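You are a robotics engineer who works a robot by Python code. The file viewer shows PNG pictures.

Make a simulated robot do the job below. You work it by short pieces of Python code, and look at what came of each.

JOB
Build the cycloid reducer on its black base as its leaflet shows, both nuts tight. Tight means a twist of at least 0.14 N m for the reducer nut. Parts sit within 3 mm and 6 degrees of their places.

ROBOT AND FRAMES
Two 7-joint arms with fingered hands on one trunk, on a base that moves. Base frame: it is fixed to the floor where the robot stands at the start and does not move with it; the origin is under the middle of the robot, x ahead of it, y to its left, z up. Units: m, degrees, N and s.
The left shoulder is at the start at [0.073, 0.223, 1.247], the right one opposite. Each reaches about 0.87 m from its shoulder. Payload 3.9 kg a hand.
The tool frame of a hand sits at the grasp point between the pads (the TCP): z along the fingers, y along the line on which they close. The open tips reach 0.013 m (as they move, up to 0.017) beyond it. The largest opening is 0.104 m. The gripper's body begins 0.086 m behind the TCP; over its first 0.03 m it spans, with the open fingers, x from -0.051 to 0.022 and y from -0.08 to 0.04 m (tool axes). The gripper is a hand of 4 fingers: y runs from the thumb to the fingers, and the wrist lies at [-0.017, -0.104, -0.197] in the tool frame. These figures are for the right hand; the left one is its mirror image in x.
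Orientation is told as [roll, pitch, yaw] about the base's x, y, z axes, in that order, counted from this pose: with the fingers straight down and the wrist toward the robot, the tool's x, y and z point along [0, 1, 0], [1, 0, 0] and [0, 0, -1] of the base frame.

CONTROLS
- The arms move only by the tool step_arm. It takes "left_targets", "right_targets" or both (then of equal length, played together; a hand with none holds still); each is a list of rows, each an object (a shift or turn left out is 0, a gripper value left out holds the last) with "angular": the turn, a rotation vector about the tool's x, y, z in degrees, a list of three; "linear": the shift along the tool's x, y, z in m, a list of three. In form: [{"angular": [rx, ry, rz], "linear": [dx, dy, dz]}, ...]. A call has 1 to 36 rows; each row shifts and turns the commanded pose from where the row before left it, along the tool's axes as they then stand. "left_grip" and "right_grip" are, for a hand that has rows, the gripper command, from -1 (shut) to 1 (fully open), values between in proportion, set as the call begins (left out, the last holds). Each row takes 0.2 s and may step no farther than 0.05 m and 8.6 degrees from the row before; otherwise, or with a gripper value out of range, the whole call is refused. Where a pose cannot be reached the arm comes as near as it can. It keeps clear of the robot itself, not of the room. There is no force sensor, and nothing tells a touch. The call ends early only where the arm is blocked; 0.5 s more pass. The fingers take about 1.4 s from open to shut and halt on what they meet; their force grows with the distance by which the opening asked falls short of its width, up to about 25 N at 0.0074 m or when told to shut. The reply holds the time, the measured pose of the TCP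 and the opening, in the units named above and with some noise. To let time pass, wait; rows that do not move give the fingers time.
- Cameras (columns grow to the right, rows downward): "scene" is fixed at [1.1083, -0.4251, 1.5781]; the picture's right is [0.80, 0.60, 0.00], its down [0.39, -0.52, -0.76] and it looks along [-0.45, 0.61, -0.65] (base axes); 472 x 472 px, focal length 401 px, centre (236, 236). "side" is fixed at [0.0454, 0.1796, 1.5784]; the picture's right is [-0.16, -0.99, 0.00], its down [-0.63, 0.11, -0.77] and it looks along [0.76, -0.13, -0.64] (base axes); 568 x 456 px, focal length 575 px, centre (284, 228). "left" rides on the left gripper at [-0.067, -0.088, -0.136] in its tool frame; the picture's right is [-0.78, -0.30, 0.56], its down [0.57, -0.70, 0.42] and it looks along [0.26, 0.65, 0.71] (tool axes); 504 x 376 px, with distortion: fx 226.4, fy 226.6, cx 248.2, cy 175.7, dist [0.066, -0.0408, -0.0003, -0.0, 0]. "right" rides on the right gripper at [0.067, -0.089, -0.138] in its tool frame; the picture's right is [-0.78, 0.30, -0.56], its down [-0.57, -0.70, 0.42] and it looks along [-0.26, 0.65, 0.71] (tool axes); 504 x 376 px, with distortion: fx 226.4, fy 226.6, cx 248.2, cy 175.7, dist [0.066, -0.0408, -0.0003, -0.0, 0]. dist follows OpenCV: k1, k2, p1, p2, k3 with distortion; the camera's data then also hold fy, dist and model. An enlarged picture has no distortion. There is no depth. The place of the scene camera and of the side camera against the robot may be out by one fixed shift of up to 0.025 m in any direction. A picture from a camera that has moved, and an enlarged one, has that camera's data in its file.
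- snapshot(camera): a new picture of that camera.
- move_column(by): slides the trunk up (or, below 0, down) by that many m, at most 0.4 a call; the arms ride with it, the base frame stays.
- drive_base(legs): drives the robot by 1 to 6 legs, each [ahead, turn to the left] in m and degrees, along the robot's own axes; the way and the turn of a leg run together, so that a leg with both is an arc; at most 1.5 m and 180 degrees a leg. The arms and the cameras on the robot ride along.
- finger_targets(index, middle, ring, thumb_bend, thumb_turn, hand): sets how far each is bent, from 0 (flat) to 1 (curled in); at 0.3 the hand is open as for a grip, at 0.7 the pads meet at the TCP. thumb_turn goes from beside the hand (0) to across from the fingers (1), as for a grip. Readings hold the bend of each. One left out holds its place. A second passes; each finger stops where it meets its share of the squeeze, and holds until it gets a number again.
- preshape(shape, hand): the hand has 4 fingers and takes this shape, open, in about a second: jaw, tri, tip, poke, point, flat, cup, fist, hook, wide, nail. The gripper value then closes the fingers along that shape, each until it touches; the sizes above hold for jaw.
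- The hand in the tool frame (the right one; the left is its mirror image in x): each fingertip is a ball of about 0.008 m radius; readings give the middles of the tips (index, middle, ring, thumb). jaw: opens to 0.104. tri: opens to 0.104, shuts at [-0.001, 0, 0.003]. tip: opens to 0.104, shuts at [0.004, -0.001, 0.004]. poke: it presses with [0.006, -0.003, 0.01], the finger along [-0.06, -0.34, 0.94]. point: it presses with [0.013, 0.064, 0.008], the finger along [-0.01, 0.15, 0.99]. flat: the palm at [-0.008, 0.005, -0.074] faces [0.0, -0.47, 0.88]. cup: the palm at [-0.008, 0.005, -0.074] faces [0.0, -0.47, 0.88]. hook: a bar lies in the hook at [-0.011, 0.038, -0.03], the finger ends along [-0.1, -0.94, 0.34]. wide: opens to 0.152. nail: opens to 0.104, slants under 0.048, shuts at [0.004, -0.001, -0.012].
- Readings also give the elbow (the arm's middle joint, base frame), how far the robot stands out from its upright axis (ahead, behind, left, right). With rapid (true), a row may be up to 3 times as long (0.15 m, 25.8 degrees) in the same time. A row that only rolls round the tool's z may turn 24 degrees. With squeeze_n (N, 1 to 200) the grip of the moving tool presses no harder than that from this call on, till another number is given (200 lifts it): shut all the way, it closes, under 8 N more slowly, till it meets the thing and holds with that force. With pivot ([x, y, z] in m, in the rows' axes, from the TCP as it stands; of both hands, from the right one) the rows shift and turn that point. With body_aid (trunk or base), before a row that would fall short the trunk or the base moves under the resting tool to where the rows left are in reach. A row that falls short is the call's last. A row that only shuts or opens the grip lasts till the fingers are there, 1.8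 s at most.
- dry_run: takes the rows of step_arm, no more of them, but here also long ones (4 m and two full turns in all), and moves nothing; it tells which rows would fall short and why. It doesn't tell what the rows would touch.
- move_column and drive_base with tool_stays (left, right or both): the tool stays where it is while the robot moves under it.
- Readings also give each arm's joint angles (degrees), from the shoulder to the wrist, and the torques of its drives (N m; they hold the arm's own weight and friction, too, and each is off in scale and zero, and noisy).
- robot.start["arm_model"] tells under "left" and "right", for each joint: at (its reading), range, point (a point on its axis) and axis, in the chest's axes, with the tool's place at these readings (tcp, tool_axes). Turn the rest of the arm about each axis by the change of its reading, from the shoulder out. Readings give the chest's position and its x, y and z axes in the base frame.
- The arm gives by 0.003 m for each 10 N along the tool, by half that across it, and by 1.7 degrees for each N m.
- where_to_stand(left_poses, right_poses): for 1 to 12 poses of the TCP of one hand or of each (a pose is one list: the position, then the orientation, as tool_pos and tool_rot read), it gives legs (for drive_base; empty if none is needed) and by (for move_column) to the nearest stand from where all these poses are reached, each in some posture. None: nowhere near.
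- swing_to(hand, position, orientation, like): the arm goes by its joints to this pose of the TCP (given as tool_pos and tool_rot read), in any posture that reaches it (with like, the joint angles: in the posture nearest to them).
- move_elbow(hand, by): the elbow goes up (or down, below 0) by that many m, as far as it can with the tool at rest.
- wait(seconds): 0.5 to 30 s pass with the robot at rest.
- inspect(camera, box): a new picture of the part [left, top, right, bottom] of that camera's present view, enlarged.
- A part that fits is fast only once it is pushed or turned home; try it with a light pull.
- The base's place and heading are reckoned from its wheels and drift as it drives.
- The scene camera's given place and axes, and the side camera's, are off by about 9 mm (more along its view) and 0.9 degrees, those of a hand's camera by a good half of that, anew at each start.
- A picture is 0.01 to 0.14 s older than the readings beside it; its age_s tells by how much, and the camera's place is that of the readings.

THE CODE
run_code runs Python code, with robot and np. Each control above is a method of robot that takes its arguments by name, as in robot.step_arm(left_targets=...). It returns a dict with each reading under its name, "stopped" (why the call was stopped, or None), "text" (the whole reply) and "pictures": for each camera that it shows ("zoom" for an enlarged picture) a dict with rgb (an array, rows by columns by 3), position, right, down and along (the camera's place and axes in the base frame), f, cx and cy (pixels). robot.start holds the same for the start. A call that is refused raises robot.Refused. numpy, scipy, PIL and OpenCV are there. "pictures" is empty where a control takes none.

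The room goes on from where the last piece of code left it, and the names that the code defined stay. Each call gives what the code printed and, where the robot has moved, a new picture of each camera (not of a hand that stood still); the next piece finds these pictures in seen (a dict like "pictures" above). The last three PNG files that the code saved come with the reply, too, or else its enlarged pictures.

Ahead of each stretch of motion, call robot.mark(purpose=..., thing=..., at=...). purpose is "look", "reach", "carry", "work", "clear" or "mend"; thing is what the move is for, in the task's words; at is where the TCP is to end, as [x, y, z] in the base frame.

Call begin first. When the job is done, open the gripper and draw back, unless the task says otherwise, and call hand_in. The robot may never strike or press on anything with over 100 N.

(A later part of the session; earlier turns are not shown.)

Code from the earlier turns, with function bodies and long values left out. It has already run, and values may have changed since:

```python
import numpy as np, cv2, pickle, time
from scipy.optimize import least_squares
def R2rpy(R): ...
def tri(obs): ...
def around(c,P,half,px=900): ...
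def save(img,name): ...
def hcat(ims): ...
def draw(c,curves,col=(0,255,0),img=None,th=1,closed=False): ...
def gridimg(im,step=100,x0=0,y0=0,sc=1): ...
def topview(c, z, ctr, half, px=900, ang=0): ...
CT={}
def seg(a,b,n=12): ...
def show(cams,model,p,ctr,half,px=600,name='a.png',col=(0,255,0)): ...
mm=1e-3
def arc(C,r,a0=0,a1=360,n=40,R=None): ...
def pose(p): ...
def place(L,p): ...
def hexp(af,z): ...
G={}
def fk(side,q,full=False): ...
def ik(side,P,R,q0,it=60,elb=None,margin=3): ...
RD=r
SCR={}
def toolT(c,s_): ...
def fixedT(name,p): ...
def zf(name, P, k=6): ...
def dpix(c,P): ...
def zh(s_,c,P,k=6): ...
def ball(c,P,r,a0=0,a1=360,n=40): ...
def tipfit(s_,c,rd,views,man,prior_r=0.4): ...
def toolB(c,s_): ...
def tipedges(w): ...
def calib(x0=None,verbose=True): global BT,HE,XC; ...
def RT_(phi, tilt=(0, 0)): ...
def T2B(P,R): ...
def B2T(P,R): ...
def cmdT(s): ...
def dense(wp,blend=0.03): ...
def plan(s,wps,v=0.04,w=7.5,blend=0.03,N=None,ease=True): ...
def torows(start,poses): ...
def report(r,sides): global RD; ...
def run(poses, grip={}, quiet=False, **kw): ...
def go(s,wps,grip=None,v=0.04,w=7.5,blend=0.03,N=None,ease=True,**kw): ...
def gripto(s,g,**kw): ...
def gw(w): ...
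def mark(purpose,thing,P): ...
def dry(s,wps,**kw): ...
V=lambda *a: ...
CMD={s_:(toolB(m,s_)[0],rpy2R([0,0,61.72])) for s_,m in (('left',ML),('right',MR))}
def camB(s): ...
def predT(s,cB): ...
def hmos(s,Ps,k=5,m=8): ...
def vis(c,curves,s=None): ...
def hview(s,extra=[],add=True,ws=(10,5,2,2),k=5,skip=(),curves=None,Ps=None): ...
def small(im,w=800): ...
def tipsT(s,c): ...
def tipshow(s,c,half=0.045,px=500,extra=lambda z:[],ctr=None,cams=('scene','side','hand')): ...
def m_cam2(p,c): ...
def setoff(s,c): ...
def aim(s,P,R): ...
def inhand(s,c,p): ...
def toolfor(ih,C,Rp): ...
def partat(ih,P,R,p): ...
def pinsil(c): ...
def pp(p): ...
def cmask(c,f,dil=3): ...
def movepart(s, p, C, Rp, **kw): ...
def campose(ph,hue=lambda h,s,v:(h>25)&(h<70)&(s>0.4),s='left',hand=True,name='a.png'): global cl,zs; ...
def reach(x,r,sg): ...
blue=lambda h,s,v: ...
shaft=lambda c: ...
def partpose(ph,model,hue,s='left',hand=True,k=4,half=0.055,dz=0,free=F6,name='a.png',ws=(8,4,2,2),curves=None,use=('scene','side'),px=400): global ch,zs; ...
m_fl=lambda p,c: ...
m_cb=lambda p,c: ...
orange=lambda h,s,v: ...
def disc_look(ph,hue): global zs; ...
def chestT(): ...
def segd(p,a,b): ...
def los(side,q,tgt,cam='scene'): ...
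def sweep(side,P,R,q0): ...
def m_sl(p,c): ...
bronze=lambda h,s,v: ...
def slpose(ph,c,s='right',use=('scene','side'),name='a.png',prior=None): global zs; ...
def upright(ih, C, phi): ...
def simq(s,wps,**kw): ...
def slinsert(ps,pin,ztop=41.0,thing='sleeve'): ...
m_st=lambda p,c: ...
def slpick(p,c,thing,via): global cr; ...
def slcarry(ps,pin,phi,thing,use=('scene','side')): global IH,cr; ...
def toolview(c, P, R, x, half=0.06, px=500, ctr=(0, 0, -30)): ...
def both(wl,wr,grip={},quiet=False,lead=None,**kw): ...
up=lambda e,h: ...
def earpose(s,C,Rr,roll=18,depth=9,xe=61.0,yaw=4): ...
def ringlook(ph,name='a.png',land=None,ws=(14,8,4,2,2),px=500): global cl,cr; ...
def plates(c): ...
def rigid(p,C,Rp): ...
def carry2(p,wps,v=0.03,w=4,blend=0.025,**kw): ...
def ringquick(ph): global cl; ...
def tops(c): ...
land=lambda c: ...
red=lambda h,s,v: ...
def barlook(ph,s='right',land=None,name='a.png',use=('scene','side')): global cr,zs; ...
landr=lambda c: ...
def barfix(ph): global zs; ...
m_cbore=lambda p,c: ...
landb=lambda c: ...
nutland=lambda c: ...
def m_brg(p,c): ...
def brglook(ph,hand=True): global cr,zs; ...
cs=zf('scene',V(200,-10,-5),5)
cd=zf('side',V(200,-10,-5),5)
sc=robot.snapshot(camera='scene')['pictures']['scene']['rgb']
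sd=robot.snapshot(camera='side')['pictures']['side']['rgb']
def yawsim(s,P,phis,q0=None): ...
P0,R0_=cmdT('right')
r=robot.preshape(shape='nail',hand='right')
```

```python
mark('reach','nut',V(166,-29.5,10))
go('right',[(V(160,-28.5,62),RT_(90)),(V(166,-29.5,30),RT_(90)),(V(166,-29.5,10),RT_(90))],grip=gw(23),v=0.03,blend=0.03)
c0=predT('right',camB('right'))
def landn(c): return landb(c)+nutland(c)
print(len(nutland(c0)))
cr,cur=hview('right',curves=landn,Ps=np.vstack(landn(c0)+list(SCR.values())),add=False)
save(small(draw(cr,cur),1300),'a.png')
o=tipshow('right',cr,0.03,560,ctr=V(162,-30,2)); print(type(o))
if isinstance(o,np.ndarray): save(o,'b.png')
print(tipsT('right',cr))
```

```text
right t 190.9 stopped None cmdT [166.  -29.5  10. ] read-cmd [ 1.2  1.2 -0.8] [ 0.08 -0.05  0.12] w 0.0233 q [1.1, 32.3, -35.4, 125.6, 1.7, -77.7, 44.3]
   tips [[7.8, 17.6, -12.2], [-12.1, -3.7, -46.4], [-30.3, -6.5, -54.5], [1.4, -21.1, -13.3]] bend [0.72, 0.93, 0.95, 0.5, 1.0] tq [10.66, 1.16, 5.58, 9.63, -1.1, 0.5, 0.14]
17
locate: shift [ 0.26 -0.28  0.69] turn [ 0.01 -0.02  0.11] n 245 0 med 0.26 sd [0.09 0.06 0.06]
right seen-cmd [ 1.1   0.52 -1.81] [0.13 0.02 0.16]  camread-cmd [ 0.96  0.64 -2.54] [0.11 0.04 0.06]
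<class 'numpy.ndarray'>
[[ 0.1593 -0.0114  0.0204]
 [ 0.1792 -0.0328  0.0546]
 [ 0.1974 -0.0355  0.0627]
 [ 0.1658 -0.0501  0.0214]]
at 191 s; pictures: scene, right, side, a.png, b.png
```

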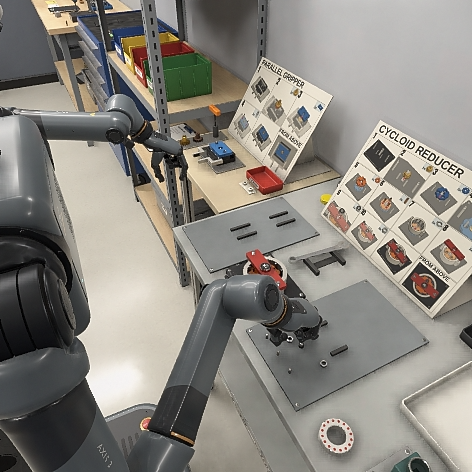

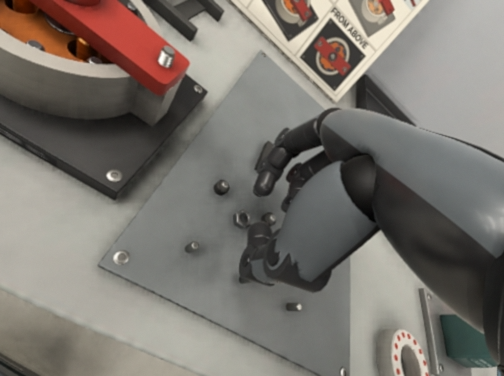

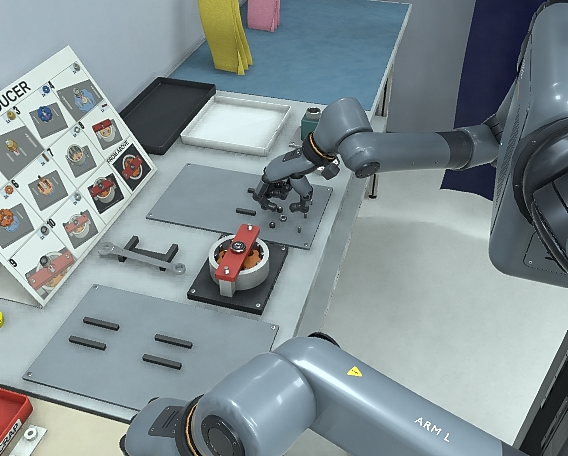

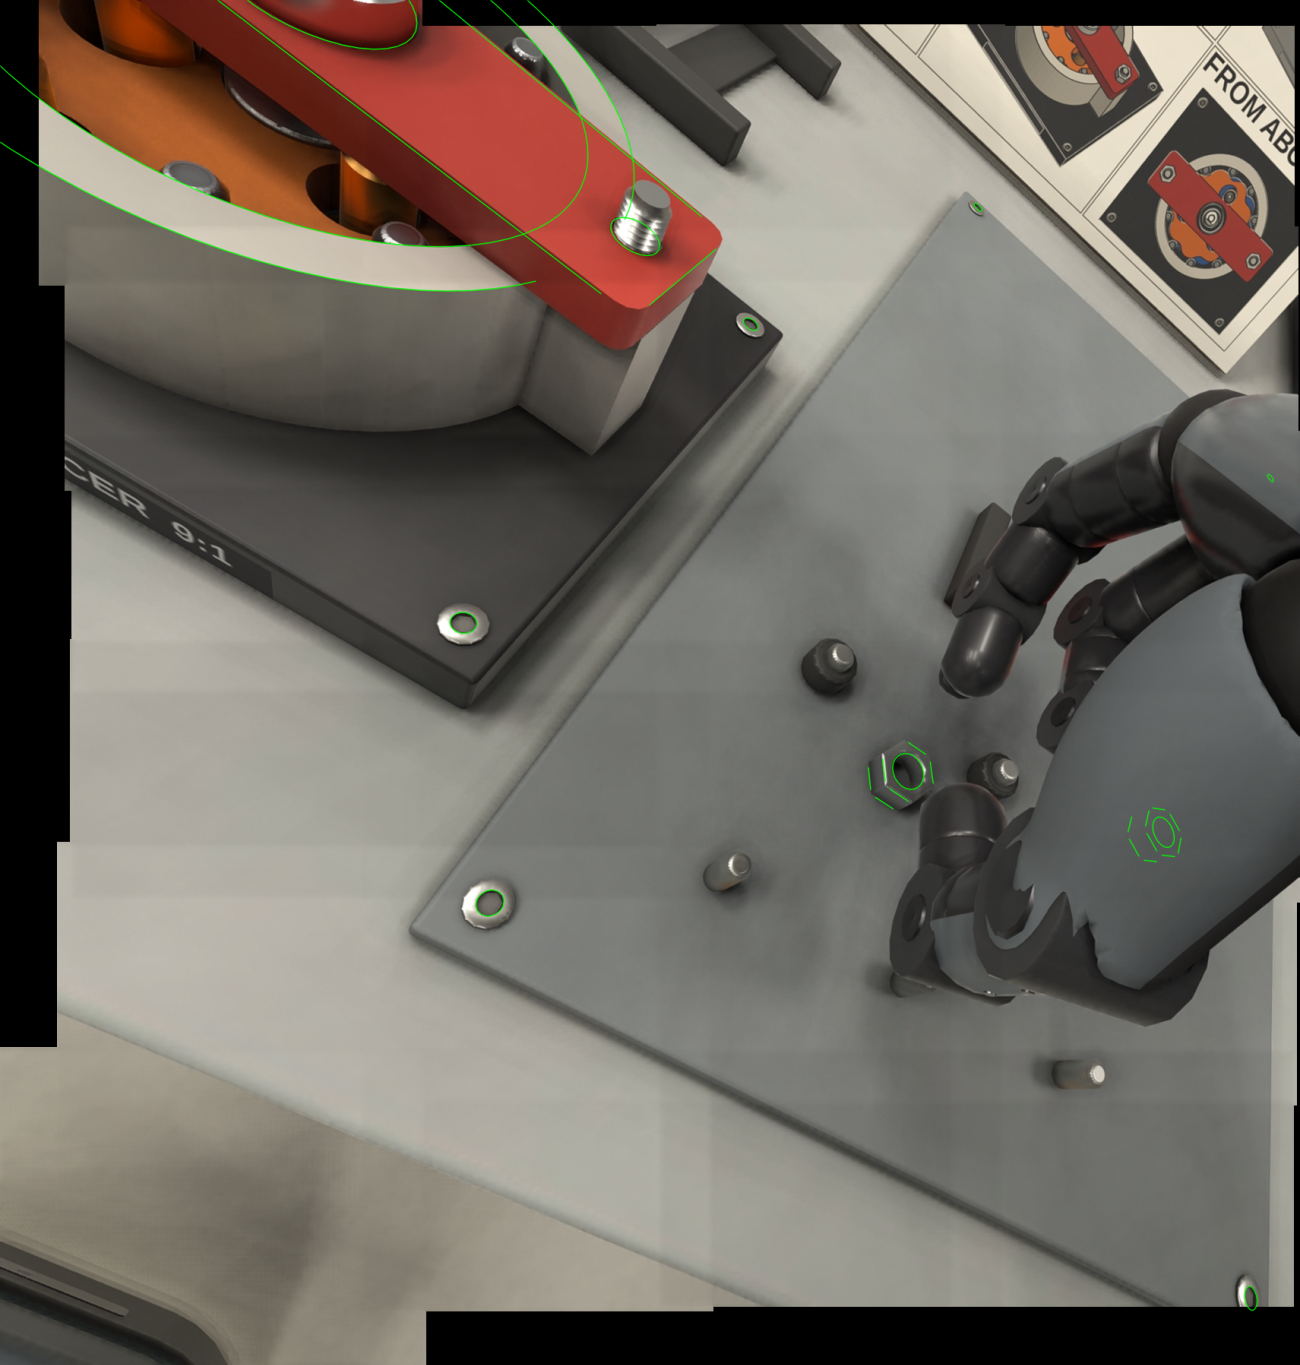

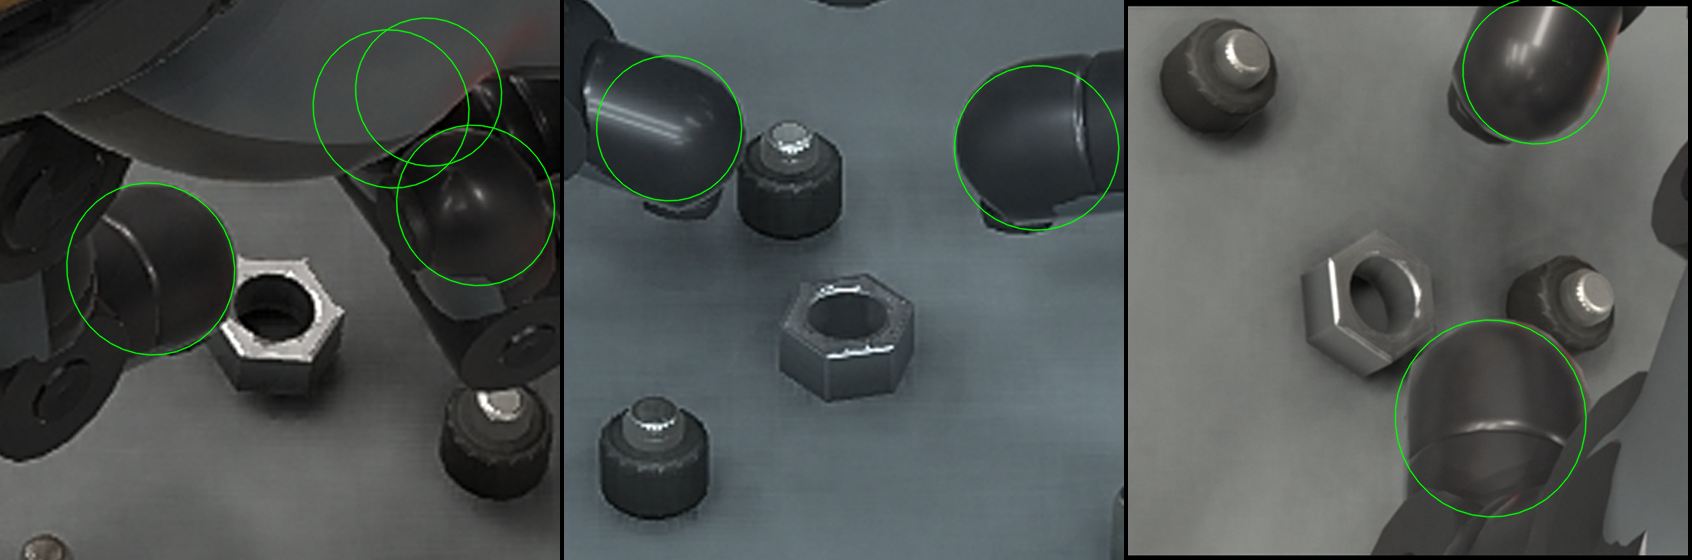

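```python
cs=zf('scene',V(162,-30,15),6); cd=zf('side',V(162,-30,15),6)
save(hcat([around(cd,V(162,-30,18),0.065,900).img,around(cs,V(162,-30,18),0.065,900).img]),'a.png')
ch=zh('right',cr,V(162,-30,18),4)
save(hcat([around(ch,V(162,-35,18),0.06,900).img]),'b.png')
for nm,c in (('scene',cs),('side',cd),('hand',ch)): print(nm,c.pos,c.img.shape)
```

```text
scene [ 0.5591 -0.3484  0.7053] (472, 472, 3)
side [-0.6716 -0.2745  0.6875] (456, 568, 3)
hand [ 0.099  -0.1224  0.1427] (376, 504, 3)
at 191 s; pictures: a.png, b.png
```

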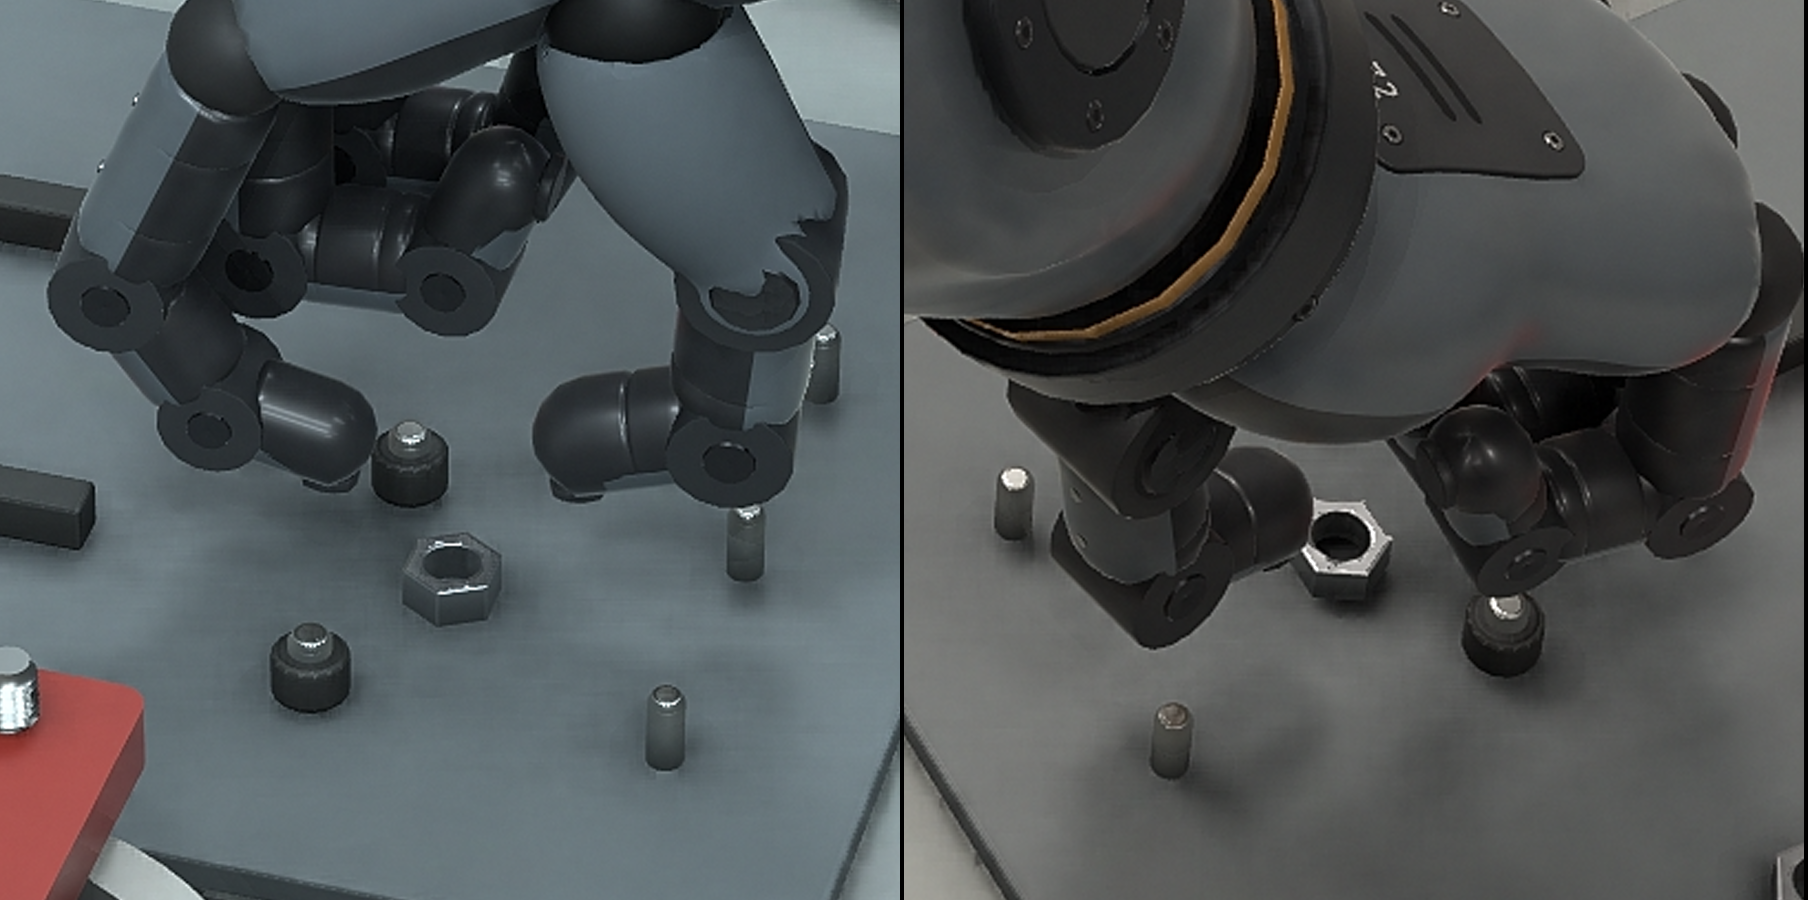

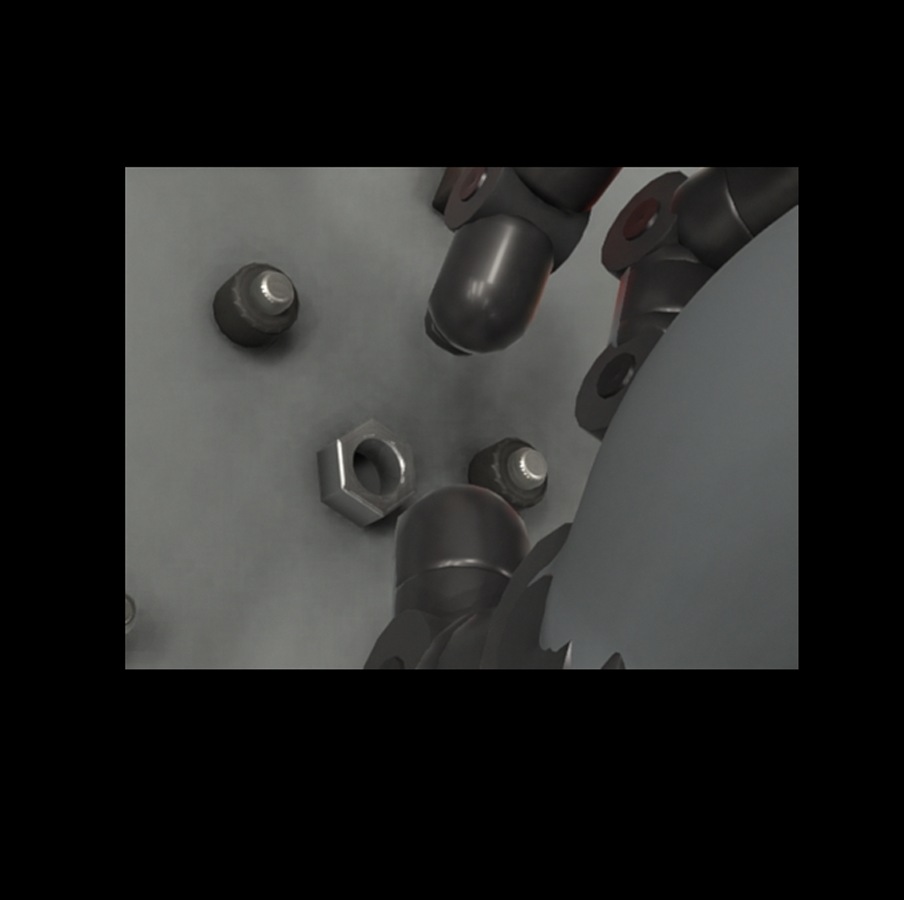

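```python
TP=tipsT('right',cr)
def planeview(c,O,ex,ey,hx,hy,s=20,grid=5):
    # rectified view of the plane through O spanned by ex (right), ey (up); s px per mm
    gx=(np.arange(int(2*hx*s))+0.5)/s-hx; gy=hy-(np.arange(int(2*hy*s))+0.5)/s
    X,Y=np.meshgrid(gx,gy); P=O+(X[...,None]*np.asarray(ex,float)+Y[...,None]*np.asarray(ey,float))*mm
    uv=(c.proj(P)-0.5).astype(np.float32); im=cv2.remap(c.img,uv[...,0],uv[...,1],cv2.INTER_CUBIC)
    im=np.clip(255*(im/255.)**0.7,0,255).astype(np.uint8)
    if grid:
        for x in np.arange(-(hx//grid)*grid,hx,grid):
            for y in np.arange(-(hy//grid)*grid,hy,grid): cv2.circle(im,(int((x+hx)*s),int((hy-y)*s)),3 if (x==0 and y==0) else 1,(0,255,0),-1)
    return im
a=planeview(cd,TP[0],[0,-1,0],[0,0,1],20,20,15); b=planeview(cd,TP[3],[0,-1,0],[0,0,1],20,20,15)
save(hcat([a,b]),'a.png')
zs=around(cs,V(162,-30,18),0.065,900); zd=around(cd,V(162,-30,18),0.065,900)
print('peg top',[np.round(x*1000,1) for x in tri([(zs,(1172-904,714)),(zd,(746,512))])])
print('thumb hub left face',np.round((zd.pos+zd.ray(np.array([730.,463]))*((0.156-zd.pos[0])/zd.ray(np.array([730.,463]))[0]))*1000,1))
for x in (0.174,0.176,0.178):
    d=zs.ray(np.array([1186.-904,598])); print('thumb hub right face',np.round((zs.pos+d*((x-zs.pos[0])/d[0]))*1000,1))
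for x in (0.154,0.156,0.158):
    d=zd.ray(np.array([730.,463])); print('thumb hub left face',np.round((zd.pos+d*((x-zd.pos[0])/d[0]))*1000,1))
for x in (0.149,0.151):
    d=zd.ray(np.array([210.,430])); print('index hub left face',np.round((zd.pos+d*((x-zd.pos[0])/d[0]))*1000,1))
zhh=around(ch,V(162,-35,18),0.06,900)
print('index nail',[np.round(x*1000,1) for x in tri([(zhh,(445,343)),(zd,(345,488))])])
print('index hub',[np.round(x*1000,1) for x in tri([(zhh,(474,182)),(zd,(210,430))])])
```

```text
peg top [array([179.6, -70. ,   2.3]), array([0., 0.])]
thumb hub left face [156.  -73.1  29.5]
thumb hub right face [174.  -65.6  20.3]
thumb hub right face [176.  -67.1  23.9]
thumb hub right face [178.  -68.5  27.5]
thumb hub left face [154.  -73.6  31.1]
thumb hub left face [156.  -73.1  29.5]
thumb hub left face [158.  -72.6  27.9]
index hub left face [149.    2.1  24.2]
index hub left face [151.    2.8  22.6]
index nail [array([159.2, -14.7,  10.2]), array([0.5, 0.5])]
index hub [array([148.5,   1.9,  24.7]), array([0., 0.])]
at 191 s; pictures: a.png
```

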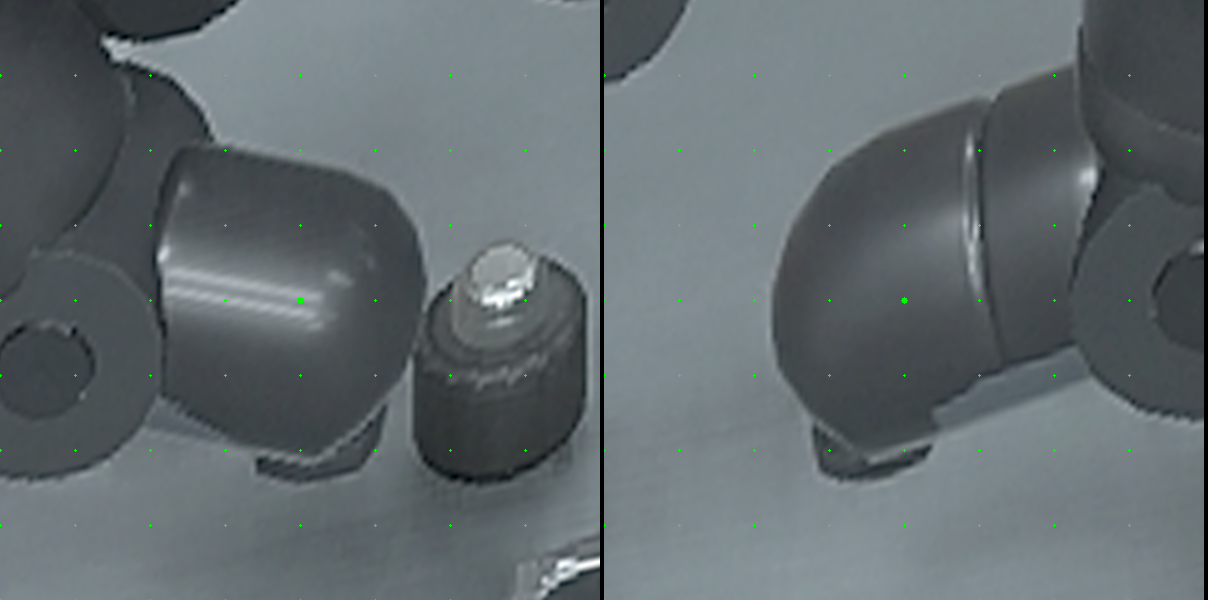

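```python
PC=V(4.3,-1.3,0)
def tcpfor(C,phi,z):
    R=RT_(phi); P=np.array([C[0],C[1],0])-R@PC; P[2]=z; return P,R
P,R=tcpfor(V(162.06,-30.35,0),78,-7.3*mm); P=P-V(1.1,0.5,0)
mark('reach','nut',P)
go('right',[(P+V(0,0,8),R),(P,R)],v=0.006,w=5,blend=0.004)
cr,cur=hview('right',curves=landn,Ps=np.vstack(landn(c0)+list(SCR.values())),add=False)
save(tipshow('right',cr,0.03,560,ctr=V(162,-30,-3)),'b.png')
print(np.round(tipsT('right',cr)*1000,1))
```

```text
right t 192.4 stopped None cmdT [165.4 -30.5  -7.3] read-cmd [0.4 1.  0.7] [-0.14 -0.12  0.02] w 0.0242 q [0.8, 27.7, -38.2, 121.5, -7.8, -81.8, 55.0]
   tips [[9.0, 19.5, -12.3], [-12.1, -3.7, -46.4], [-30.3, -6.5, -54.5], [1.3, -19.5, -13.3]] bend [0.72, 0.93, 0.95, 0.5, 1.0] tq [9.92, 1.35, 5.39, 10.37, -1.09, 0.38, 0.09]
locate: shift [0.54 0.88 0.68] turn [-0.04 -0.04 -0.01] n 252 0 med 0.41 sd [0.07 0.06 0.05]
right seen-cmd [-0.02  0.21 -0.89] [-0.02 -0.03  0.12]  camread-cmd [-0.65 -0.55 -1.57] [0.03 0.01 0.13]
[[160.6  -9.3   4.1]
 [176.5 -36.4  38.2]
 [193.7 -42.8  46.3]
 [160.1 -49.1   5.1]]
at 192 s; pictures: scene, right, side, b.png
```

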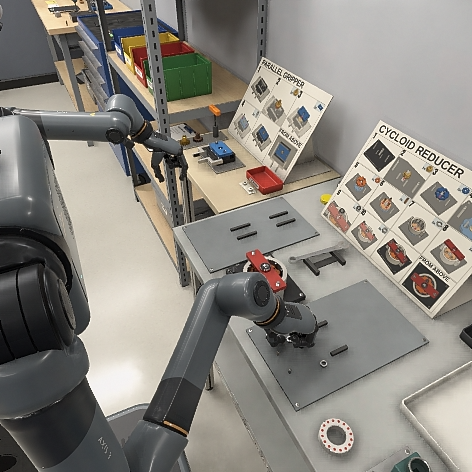

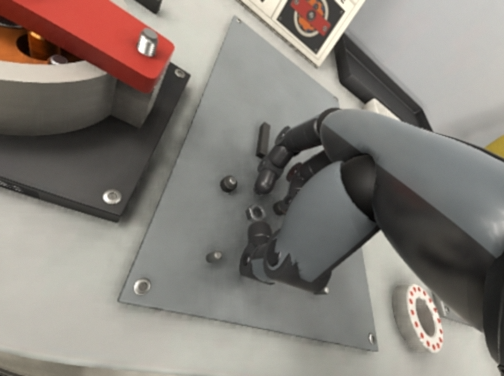

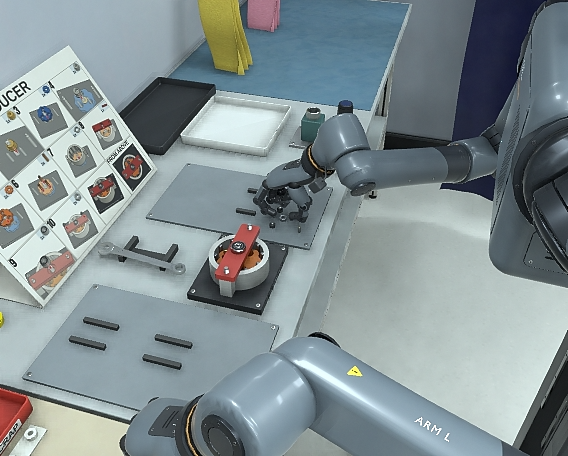

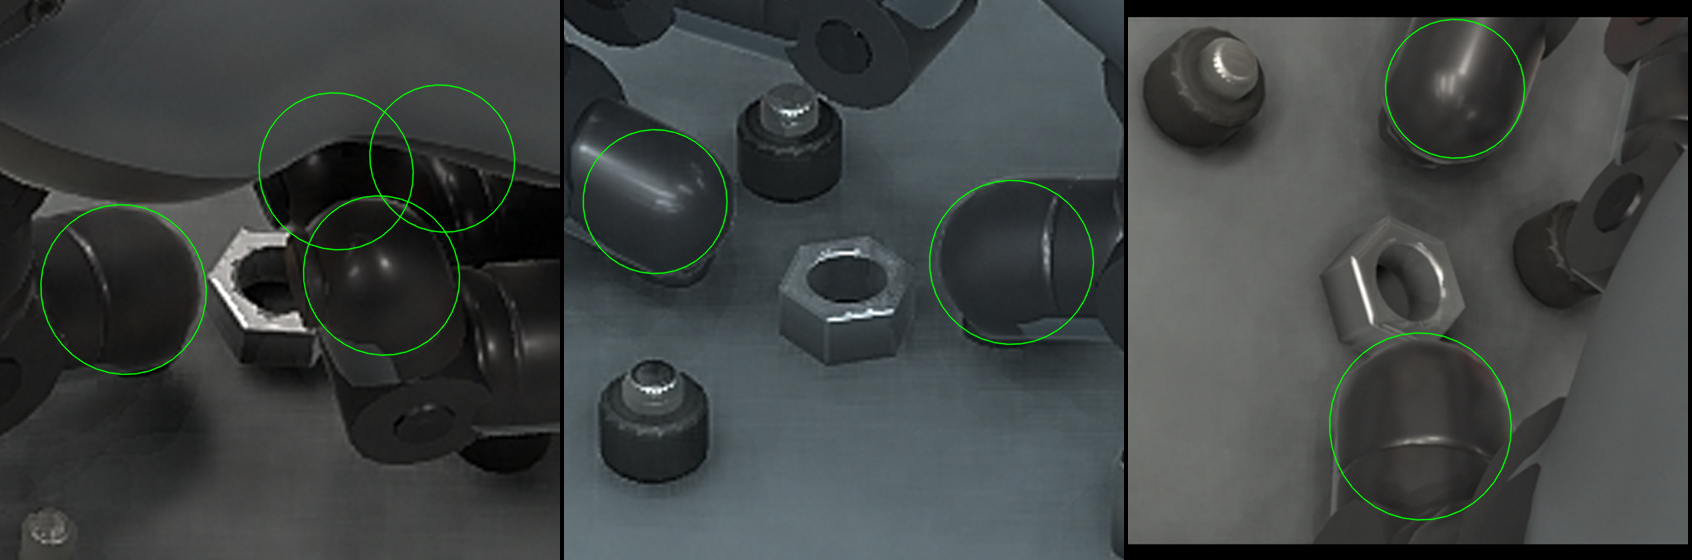

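```python
P,R=cmdT('right'); P=P+V(1.3,0.1,-3.8)
mark('reach','nut',P)
go('right',[(P,R)],v=0.003,quiet=True)
run({'right':[CMD['right']]*4},{'right':-1},squeeze_n=5)
cr,cur=hview('right',curves=landb,Ps=np.vstack(landn(c0)+list(SCR.values())),add=False)
save(tipshow('right',cr,0.025,560,ctr=V(162,-30,-3)),'b.png')
print(np.round(tipsT('right',cr)*1000,1))
```

```text
right t 195.0 stopped None cmdT [166.7 -30.4 -11.1] read-cmd [0.3 0.8 1.4] [-0.04 -0.14  0.02] w 0.0072 q [0.6, 27.8, -38.2, 121.2, -7.9, -81.2, 55.1]
   tips [[7.4, 9.4, -11.8], [-11.4, -3.2, -55.1], [-29.9, -6.8, -62.0], [1.5, -14.7, -13.4]] bend [0.75, 0.98, 1.0, 0.5, 1.0] tq [9.15, 1.06, 4.62, 9.24, -0.77, 0.19, 0.06]
locate: shift [-0.22  0.35 -0.27] turn [-0.02  0.06 -0.04] n 184 0 med 0.28 sd [0.07 0.05 0.06]
right seen-cmd [-0.66 -0.12 -0.31] [ 0.02 -0.01  0.15]  camread-cmd [-0.35 -0.37  0.07] [ 0.04 -0.07  0.19]
[[160.8 -19.8   0.4]
 [176.6 -36.   43.7]
 [193.9 -43.3  50.6]
 [161.6 -44.6   2. ]]
at 195 s; pictures: scene, right, side, b.png
```

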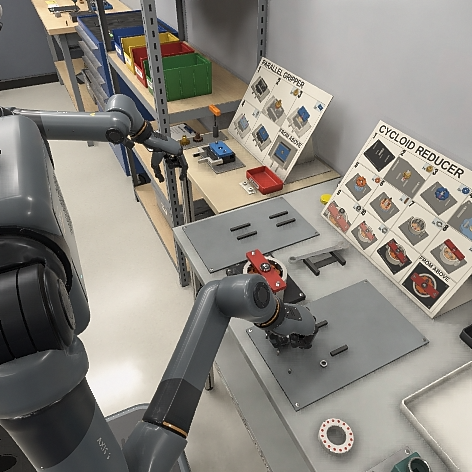

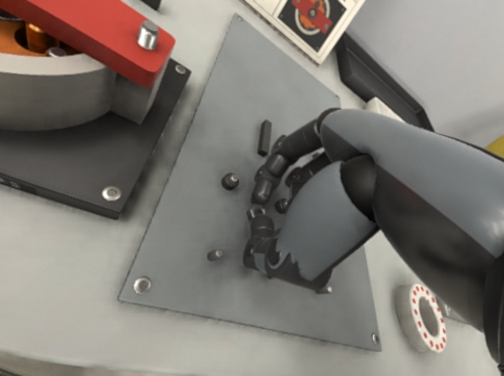

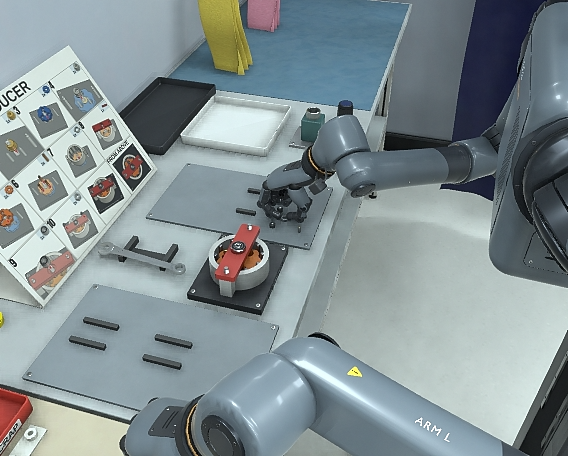

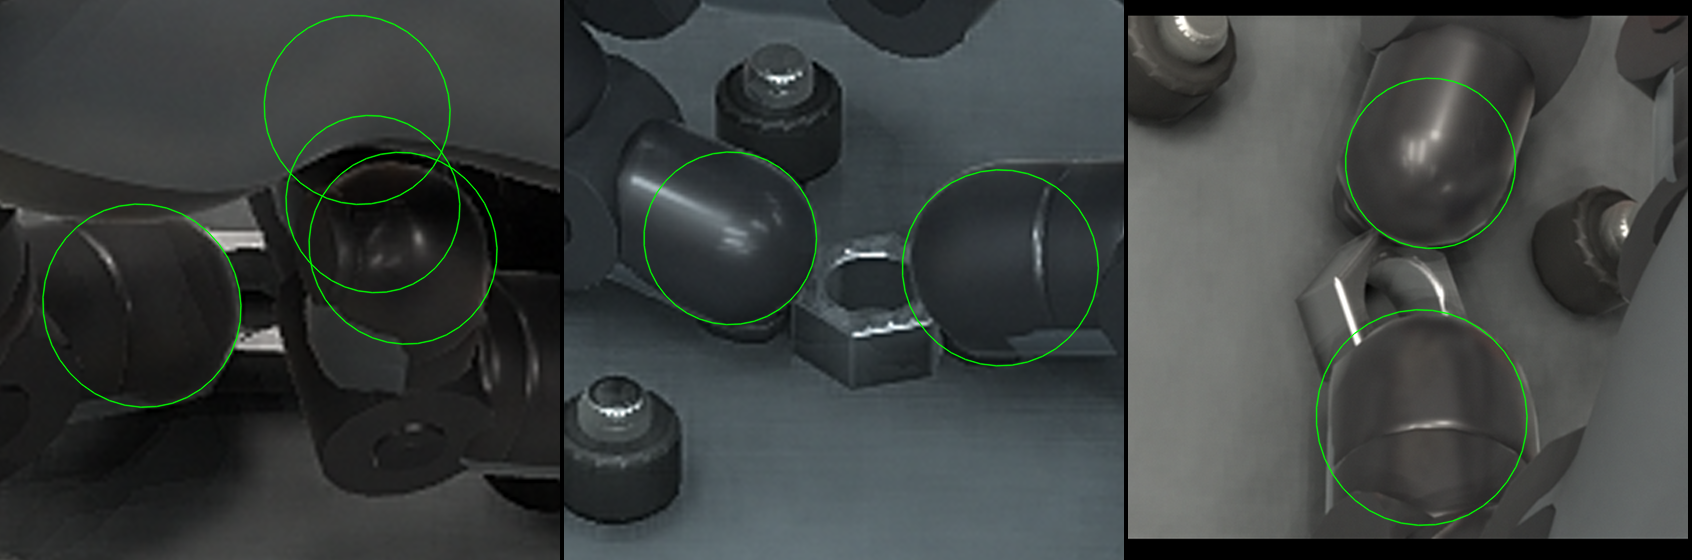

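```python
P,R=cmdT('right')
mark('carry','nut',P+V(0,0,28))
go('right',[(P+V(0,0,28),R)],v=0.008)
cr,cur=hview('right',curves=landb,Ps=np.vstack(landn(c0)+list(SCR.values())),add=False)
save(tipshow('right',cr,0.025,560,ctr=V(162,-31,24)),'b.png')
print(np.round(tipsT('right',cr)*1000,1))
```

```text
right t 196.4 stopped None cmdT [166.7 -30.4  16.9] read-cmd [0.5 0.3 1.3] [-0.04 -0.14  0.02] w 0.0068 q [2.2, 27.3, -36.8, 124.5, -6.3, -85.8, 53.5]
   tips [[7.4, 9.4, -11.8], [-11.4, -2.7, -55.2], [-29.6, -4.7, -61.9], [1.5, -14.7, -13.4]] bend [0.75, 0.99, 1.0, 0.5, 1.0] tq [11.27, 0.54, 5.39, 9.84, -1.02, 0.32, 0.08]
locate: shift [ 0.2  -0.38  1.14] turn [ 0.07  0.07 -0.06] n 220 0 med 0.31 sd [0.08 0.07 0.06]
right seen-cmd [-0.55  0.73 -0.37] [ 0.03 -0.02  0.17]  camread-cmd [-0.68  1.04 -1.5 ] [-0.04 -0.09  0.24]
[[160.9 -18.9  28.3]
 [176.8 -34.7  71.7]
 [194.2 -40.3  78.4]
 [161.7 -43.7  29.9]]
at 196 s; pictures: scene, right, side, b.png
```

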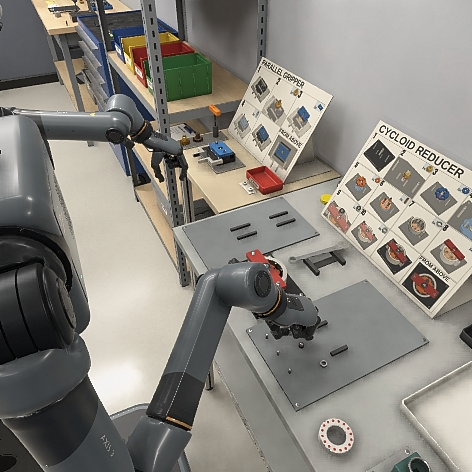

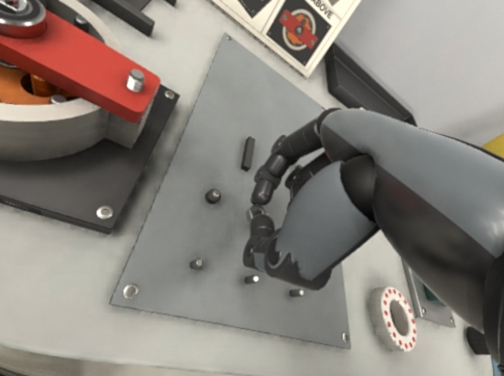

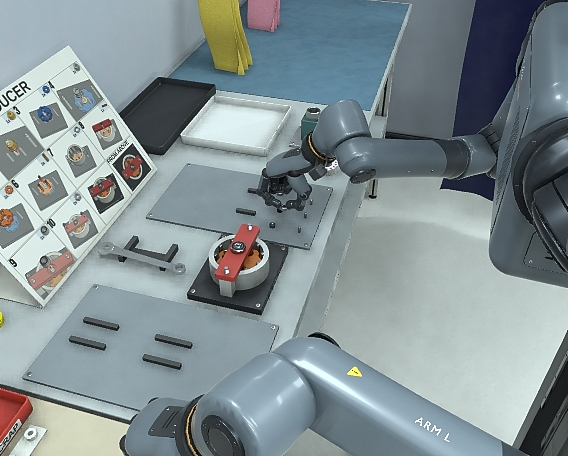

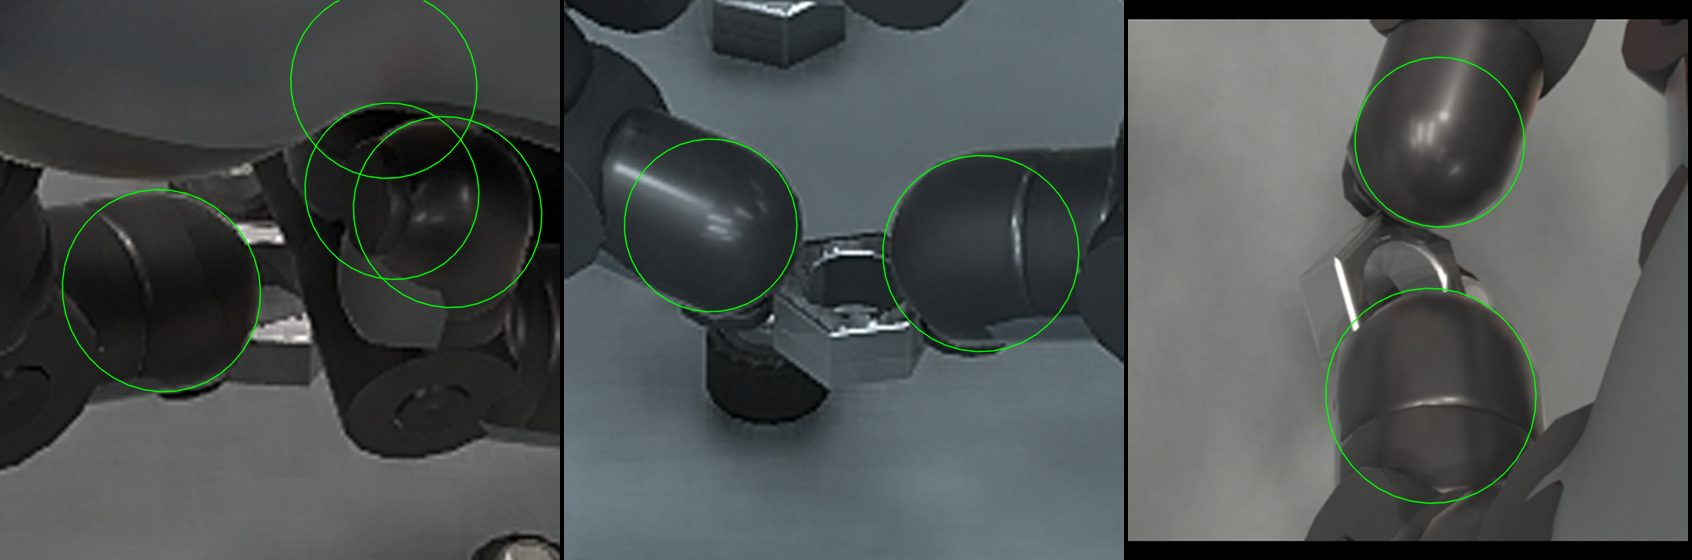

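```python
def nutcams(C):
    return [zf('scene',C,6),zf('side',C,6),zh('right',cr,C,6)]
def bright(im,g=0.6): return np.clip(255*(im/255.)**g,0,255).astype(np.uint8)
C=V(161,-30,23); NC=nutcams(C); NZ=[around(c,C,0.013,600) for c in NC]
save(hcat([gridimg(bright(z.img),50) for z in NZ]),'a.png')
```

```text
at 196 s; pictures: a.png
```

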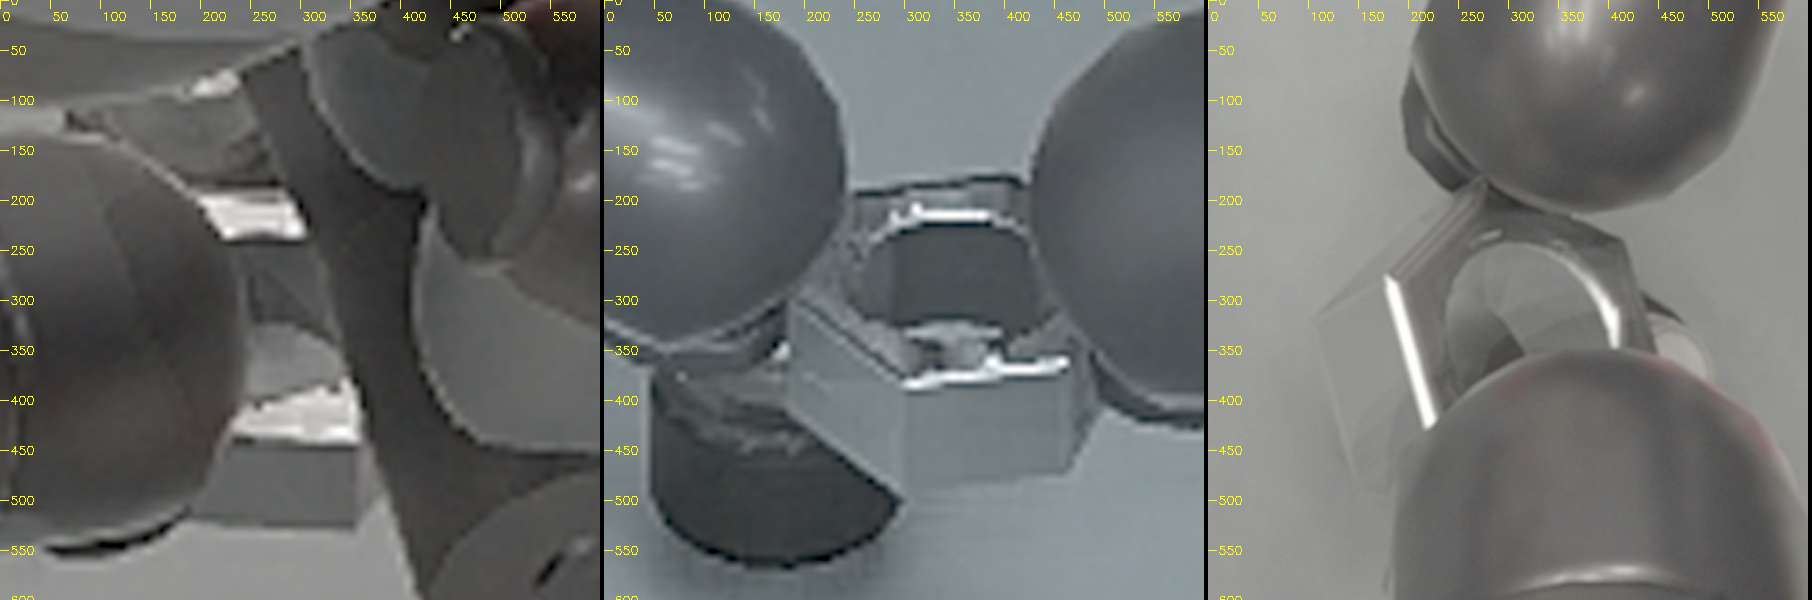

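```python
def hexc(p,k,z):
    C,R=pose(p); t=np.radians(60*k); return C+R@V(7.5*np.cos(t),7.5*np.sin(t),z)
def cornerfit(obs,p0,free=('x','y','z','a','rx','ry')):
    def res(x):
        q=dict(p0); q.update(zip(free,x)); return np.concatenate([c.proj(hexc(q,k,z))-np.array(uv) for c,k,z,uv in obs])
    s=least_squares(res,[p0[k] for k in free],loss='soft_l1',f_scale=4); q=dict(p0); q.update(zip(free,s.x))
    print({k:round(float(q[k]),2) for k in free},np.round(s.fun).astype(int).tolist()); return q
zs,zd,zhh=NZ
obs=[(zd,2,0,(185,295)),(zd,3,0,(297,387)),(zd,4,0,(468,362)),(zd,0,0,(410,176)),(zd,1,0,(245,191)),(zd,2,-6.5,(183,410)),(zd,3,-6.5,(297,502)),(zd,4,-6.5,(462,472)),
     (zhh,2,0,(275,183)),(zhh,3,0,(180,278)),(zhh,4,0,(222,430)),(zhh,1,0,(417,240)),(zhh,3,-6.5,(105,315)),(zs,0,0,(360,445)),(zs,0,-6.5,(355,528))]
pn=cornerfit(obs,dict(G['nut1'],x=161,y=-30,z=26,a=-10))
def m_nutall(p,c):
    H=hexp(13,0); L=[arc([0,0,0],4.2,n=24)]
    for i in range(6): L+=[seg(H[i],H[i+1],8),seg(H[i],H[i+1],8)-[0,0,6.5],seg(H[i],H[i]-[0,0,6.5],6)]
    return place(L,p)
save(bright(show(NC,m_nutall,pn,C,0.013,600,None)),'a.png')
```

```text
{'x': 161.76, 'y': -32.17, 'z': 24.17, 'a': -2.31, 'rx': 1.99, 'ry': -2.49} [-2, 1, 0, -4, 0, 2, -2, -4, -6, 0, -3, 0, -3, -5, 2, 6, 2, -6, -2, -1, 3, 20, 1, 2, -4, 7, -3, -2, -3, 8]
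at 196 s; pictures: a.png
```

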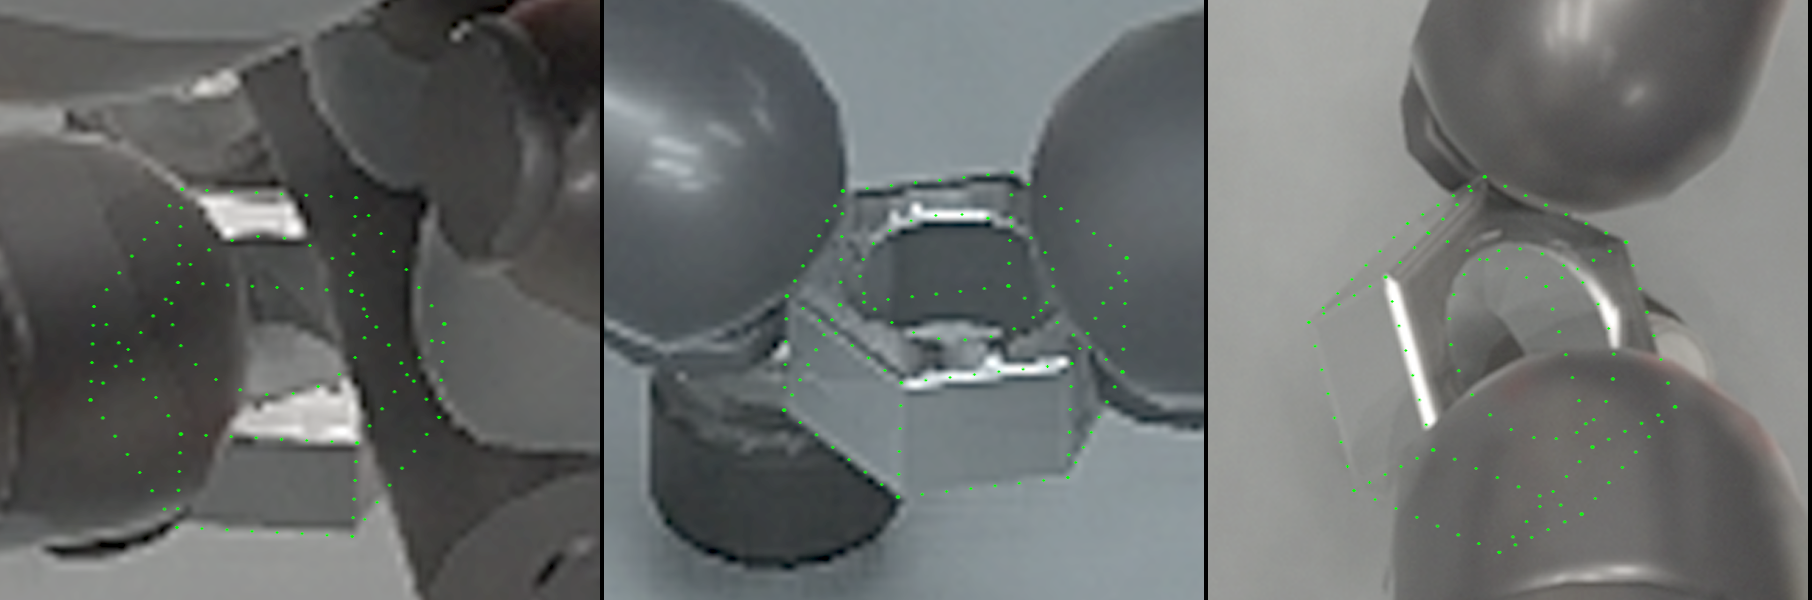

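```python
IH=inhand('right',cr,pn); print(np.round(IH[0]*1000,2),np.round(IH[1],3))
S2=V(57.15,0.1,0); S1=V(-57.03,0.1,0)
P,R=upright(IH,S2+V(0,0,65),290); print(P,R2rpy(R),pp(partat(IH,P,R,pn)) if 1 else 0)
def nutpath(IH,pts):
    return [upright(IH,C,ph) for C,ph in pts]
wps=nutpath(IH,[(V(158,-30,55),100),(V(130,-20,80),150),(V(95,-9,84),205),(V(66,-1,80),255),(S2+V(0,0,72),282),(S2+V(0,0,65),290)])
pl=plan('right',wps,v=0.02,w=8.2,blend=0.02); print(len(pl))
r=robot.dry_run(right_targets=torows(CMD['right'],pl)[:36]); print(r['text'][:900])
simq('right',wps)
save(np.zeros((8,8,3),np.uint8),'a.png')
```

```text
[ 3.81 -3.37 -7.64] [[-0.985  0.166  0.035]
 [ 0.165  0.985 -0.042]
 [-0.042 -0.036 -0.998]]
[ 0.0549 -0.004   0.0571] [  2.0146   2.4229 -69.9574] {'x': 57.15, 'y': 0.1, 'z': 65.0, 'a': -150.48, 'rx': 0.0, 'ry': -0.0}
28
every row is in reach
right fingertips at the last pose, as now bent (base frame): [[0.816, 0.084, 0.944], [0.797, 0.097, 0.986], [0.778, 0.1, 0.993], [0.811, 0.109, 0.945]]
sim q [  70.   24.  -68.   79.   97. -114. -130.] worst 0.0001
at 196 s; pictures: scene, side, a.png
```

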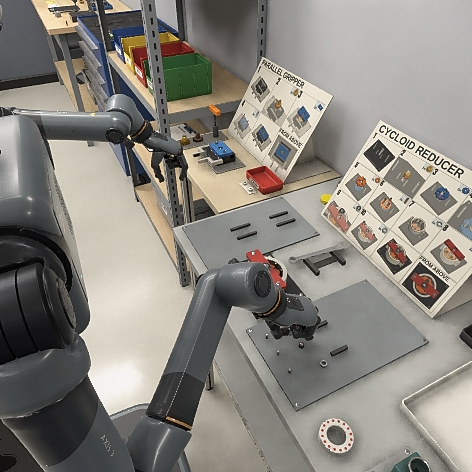

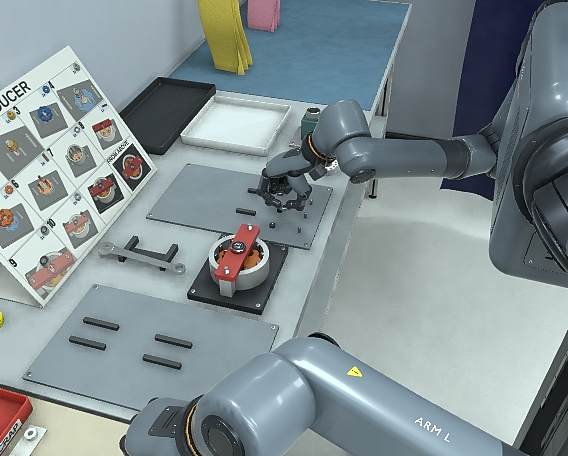

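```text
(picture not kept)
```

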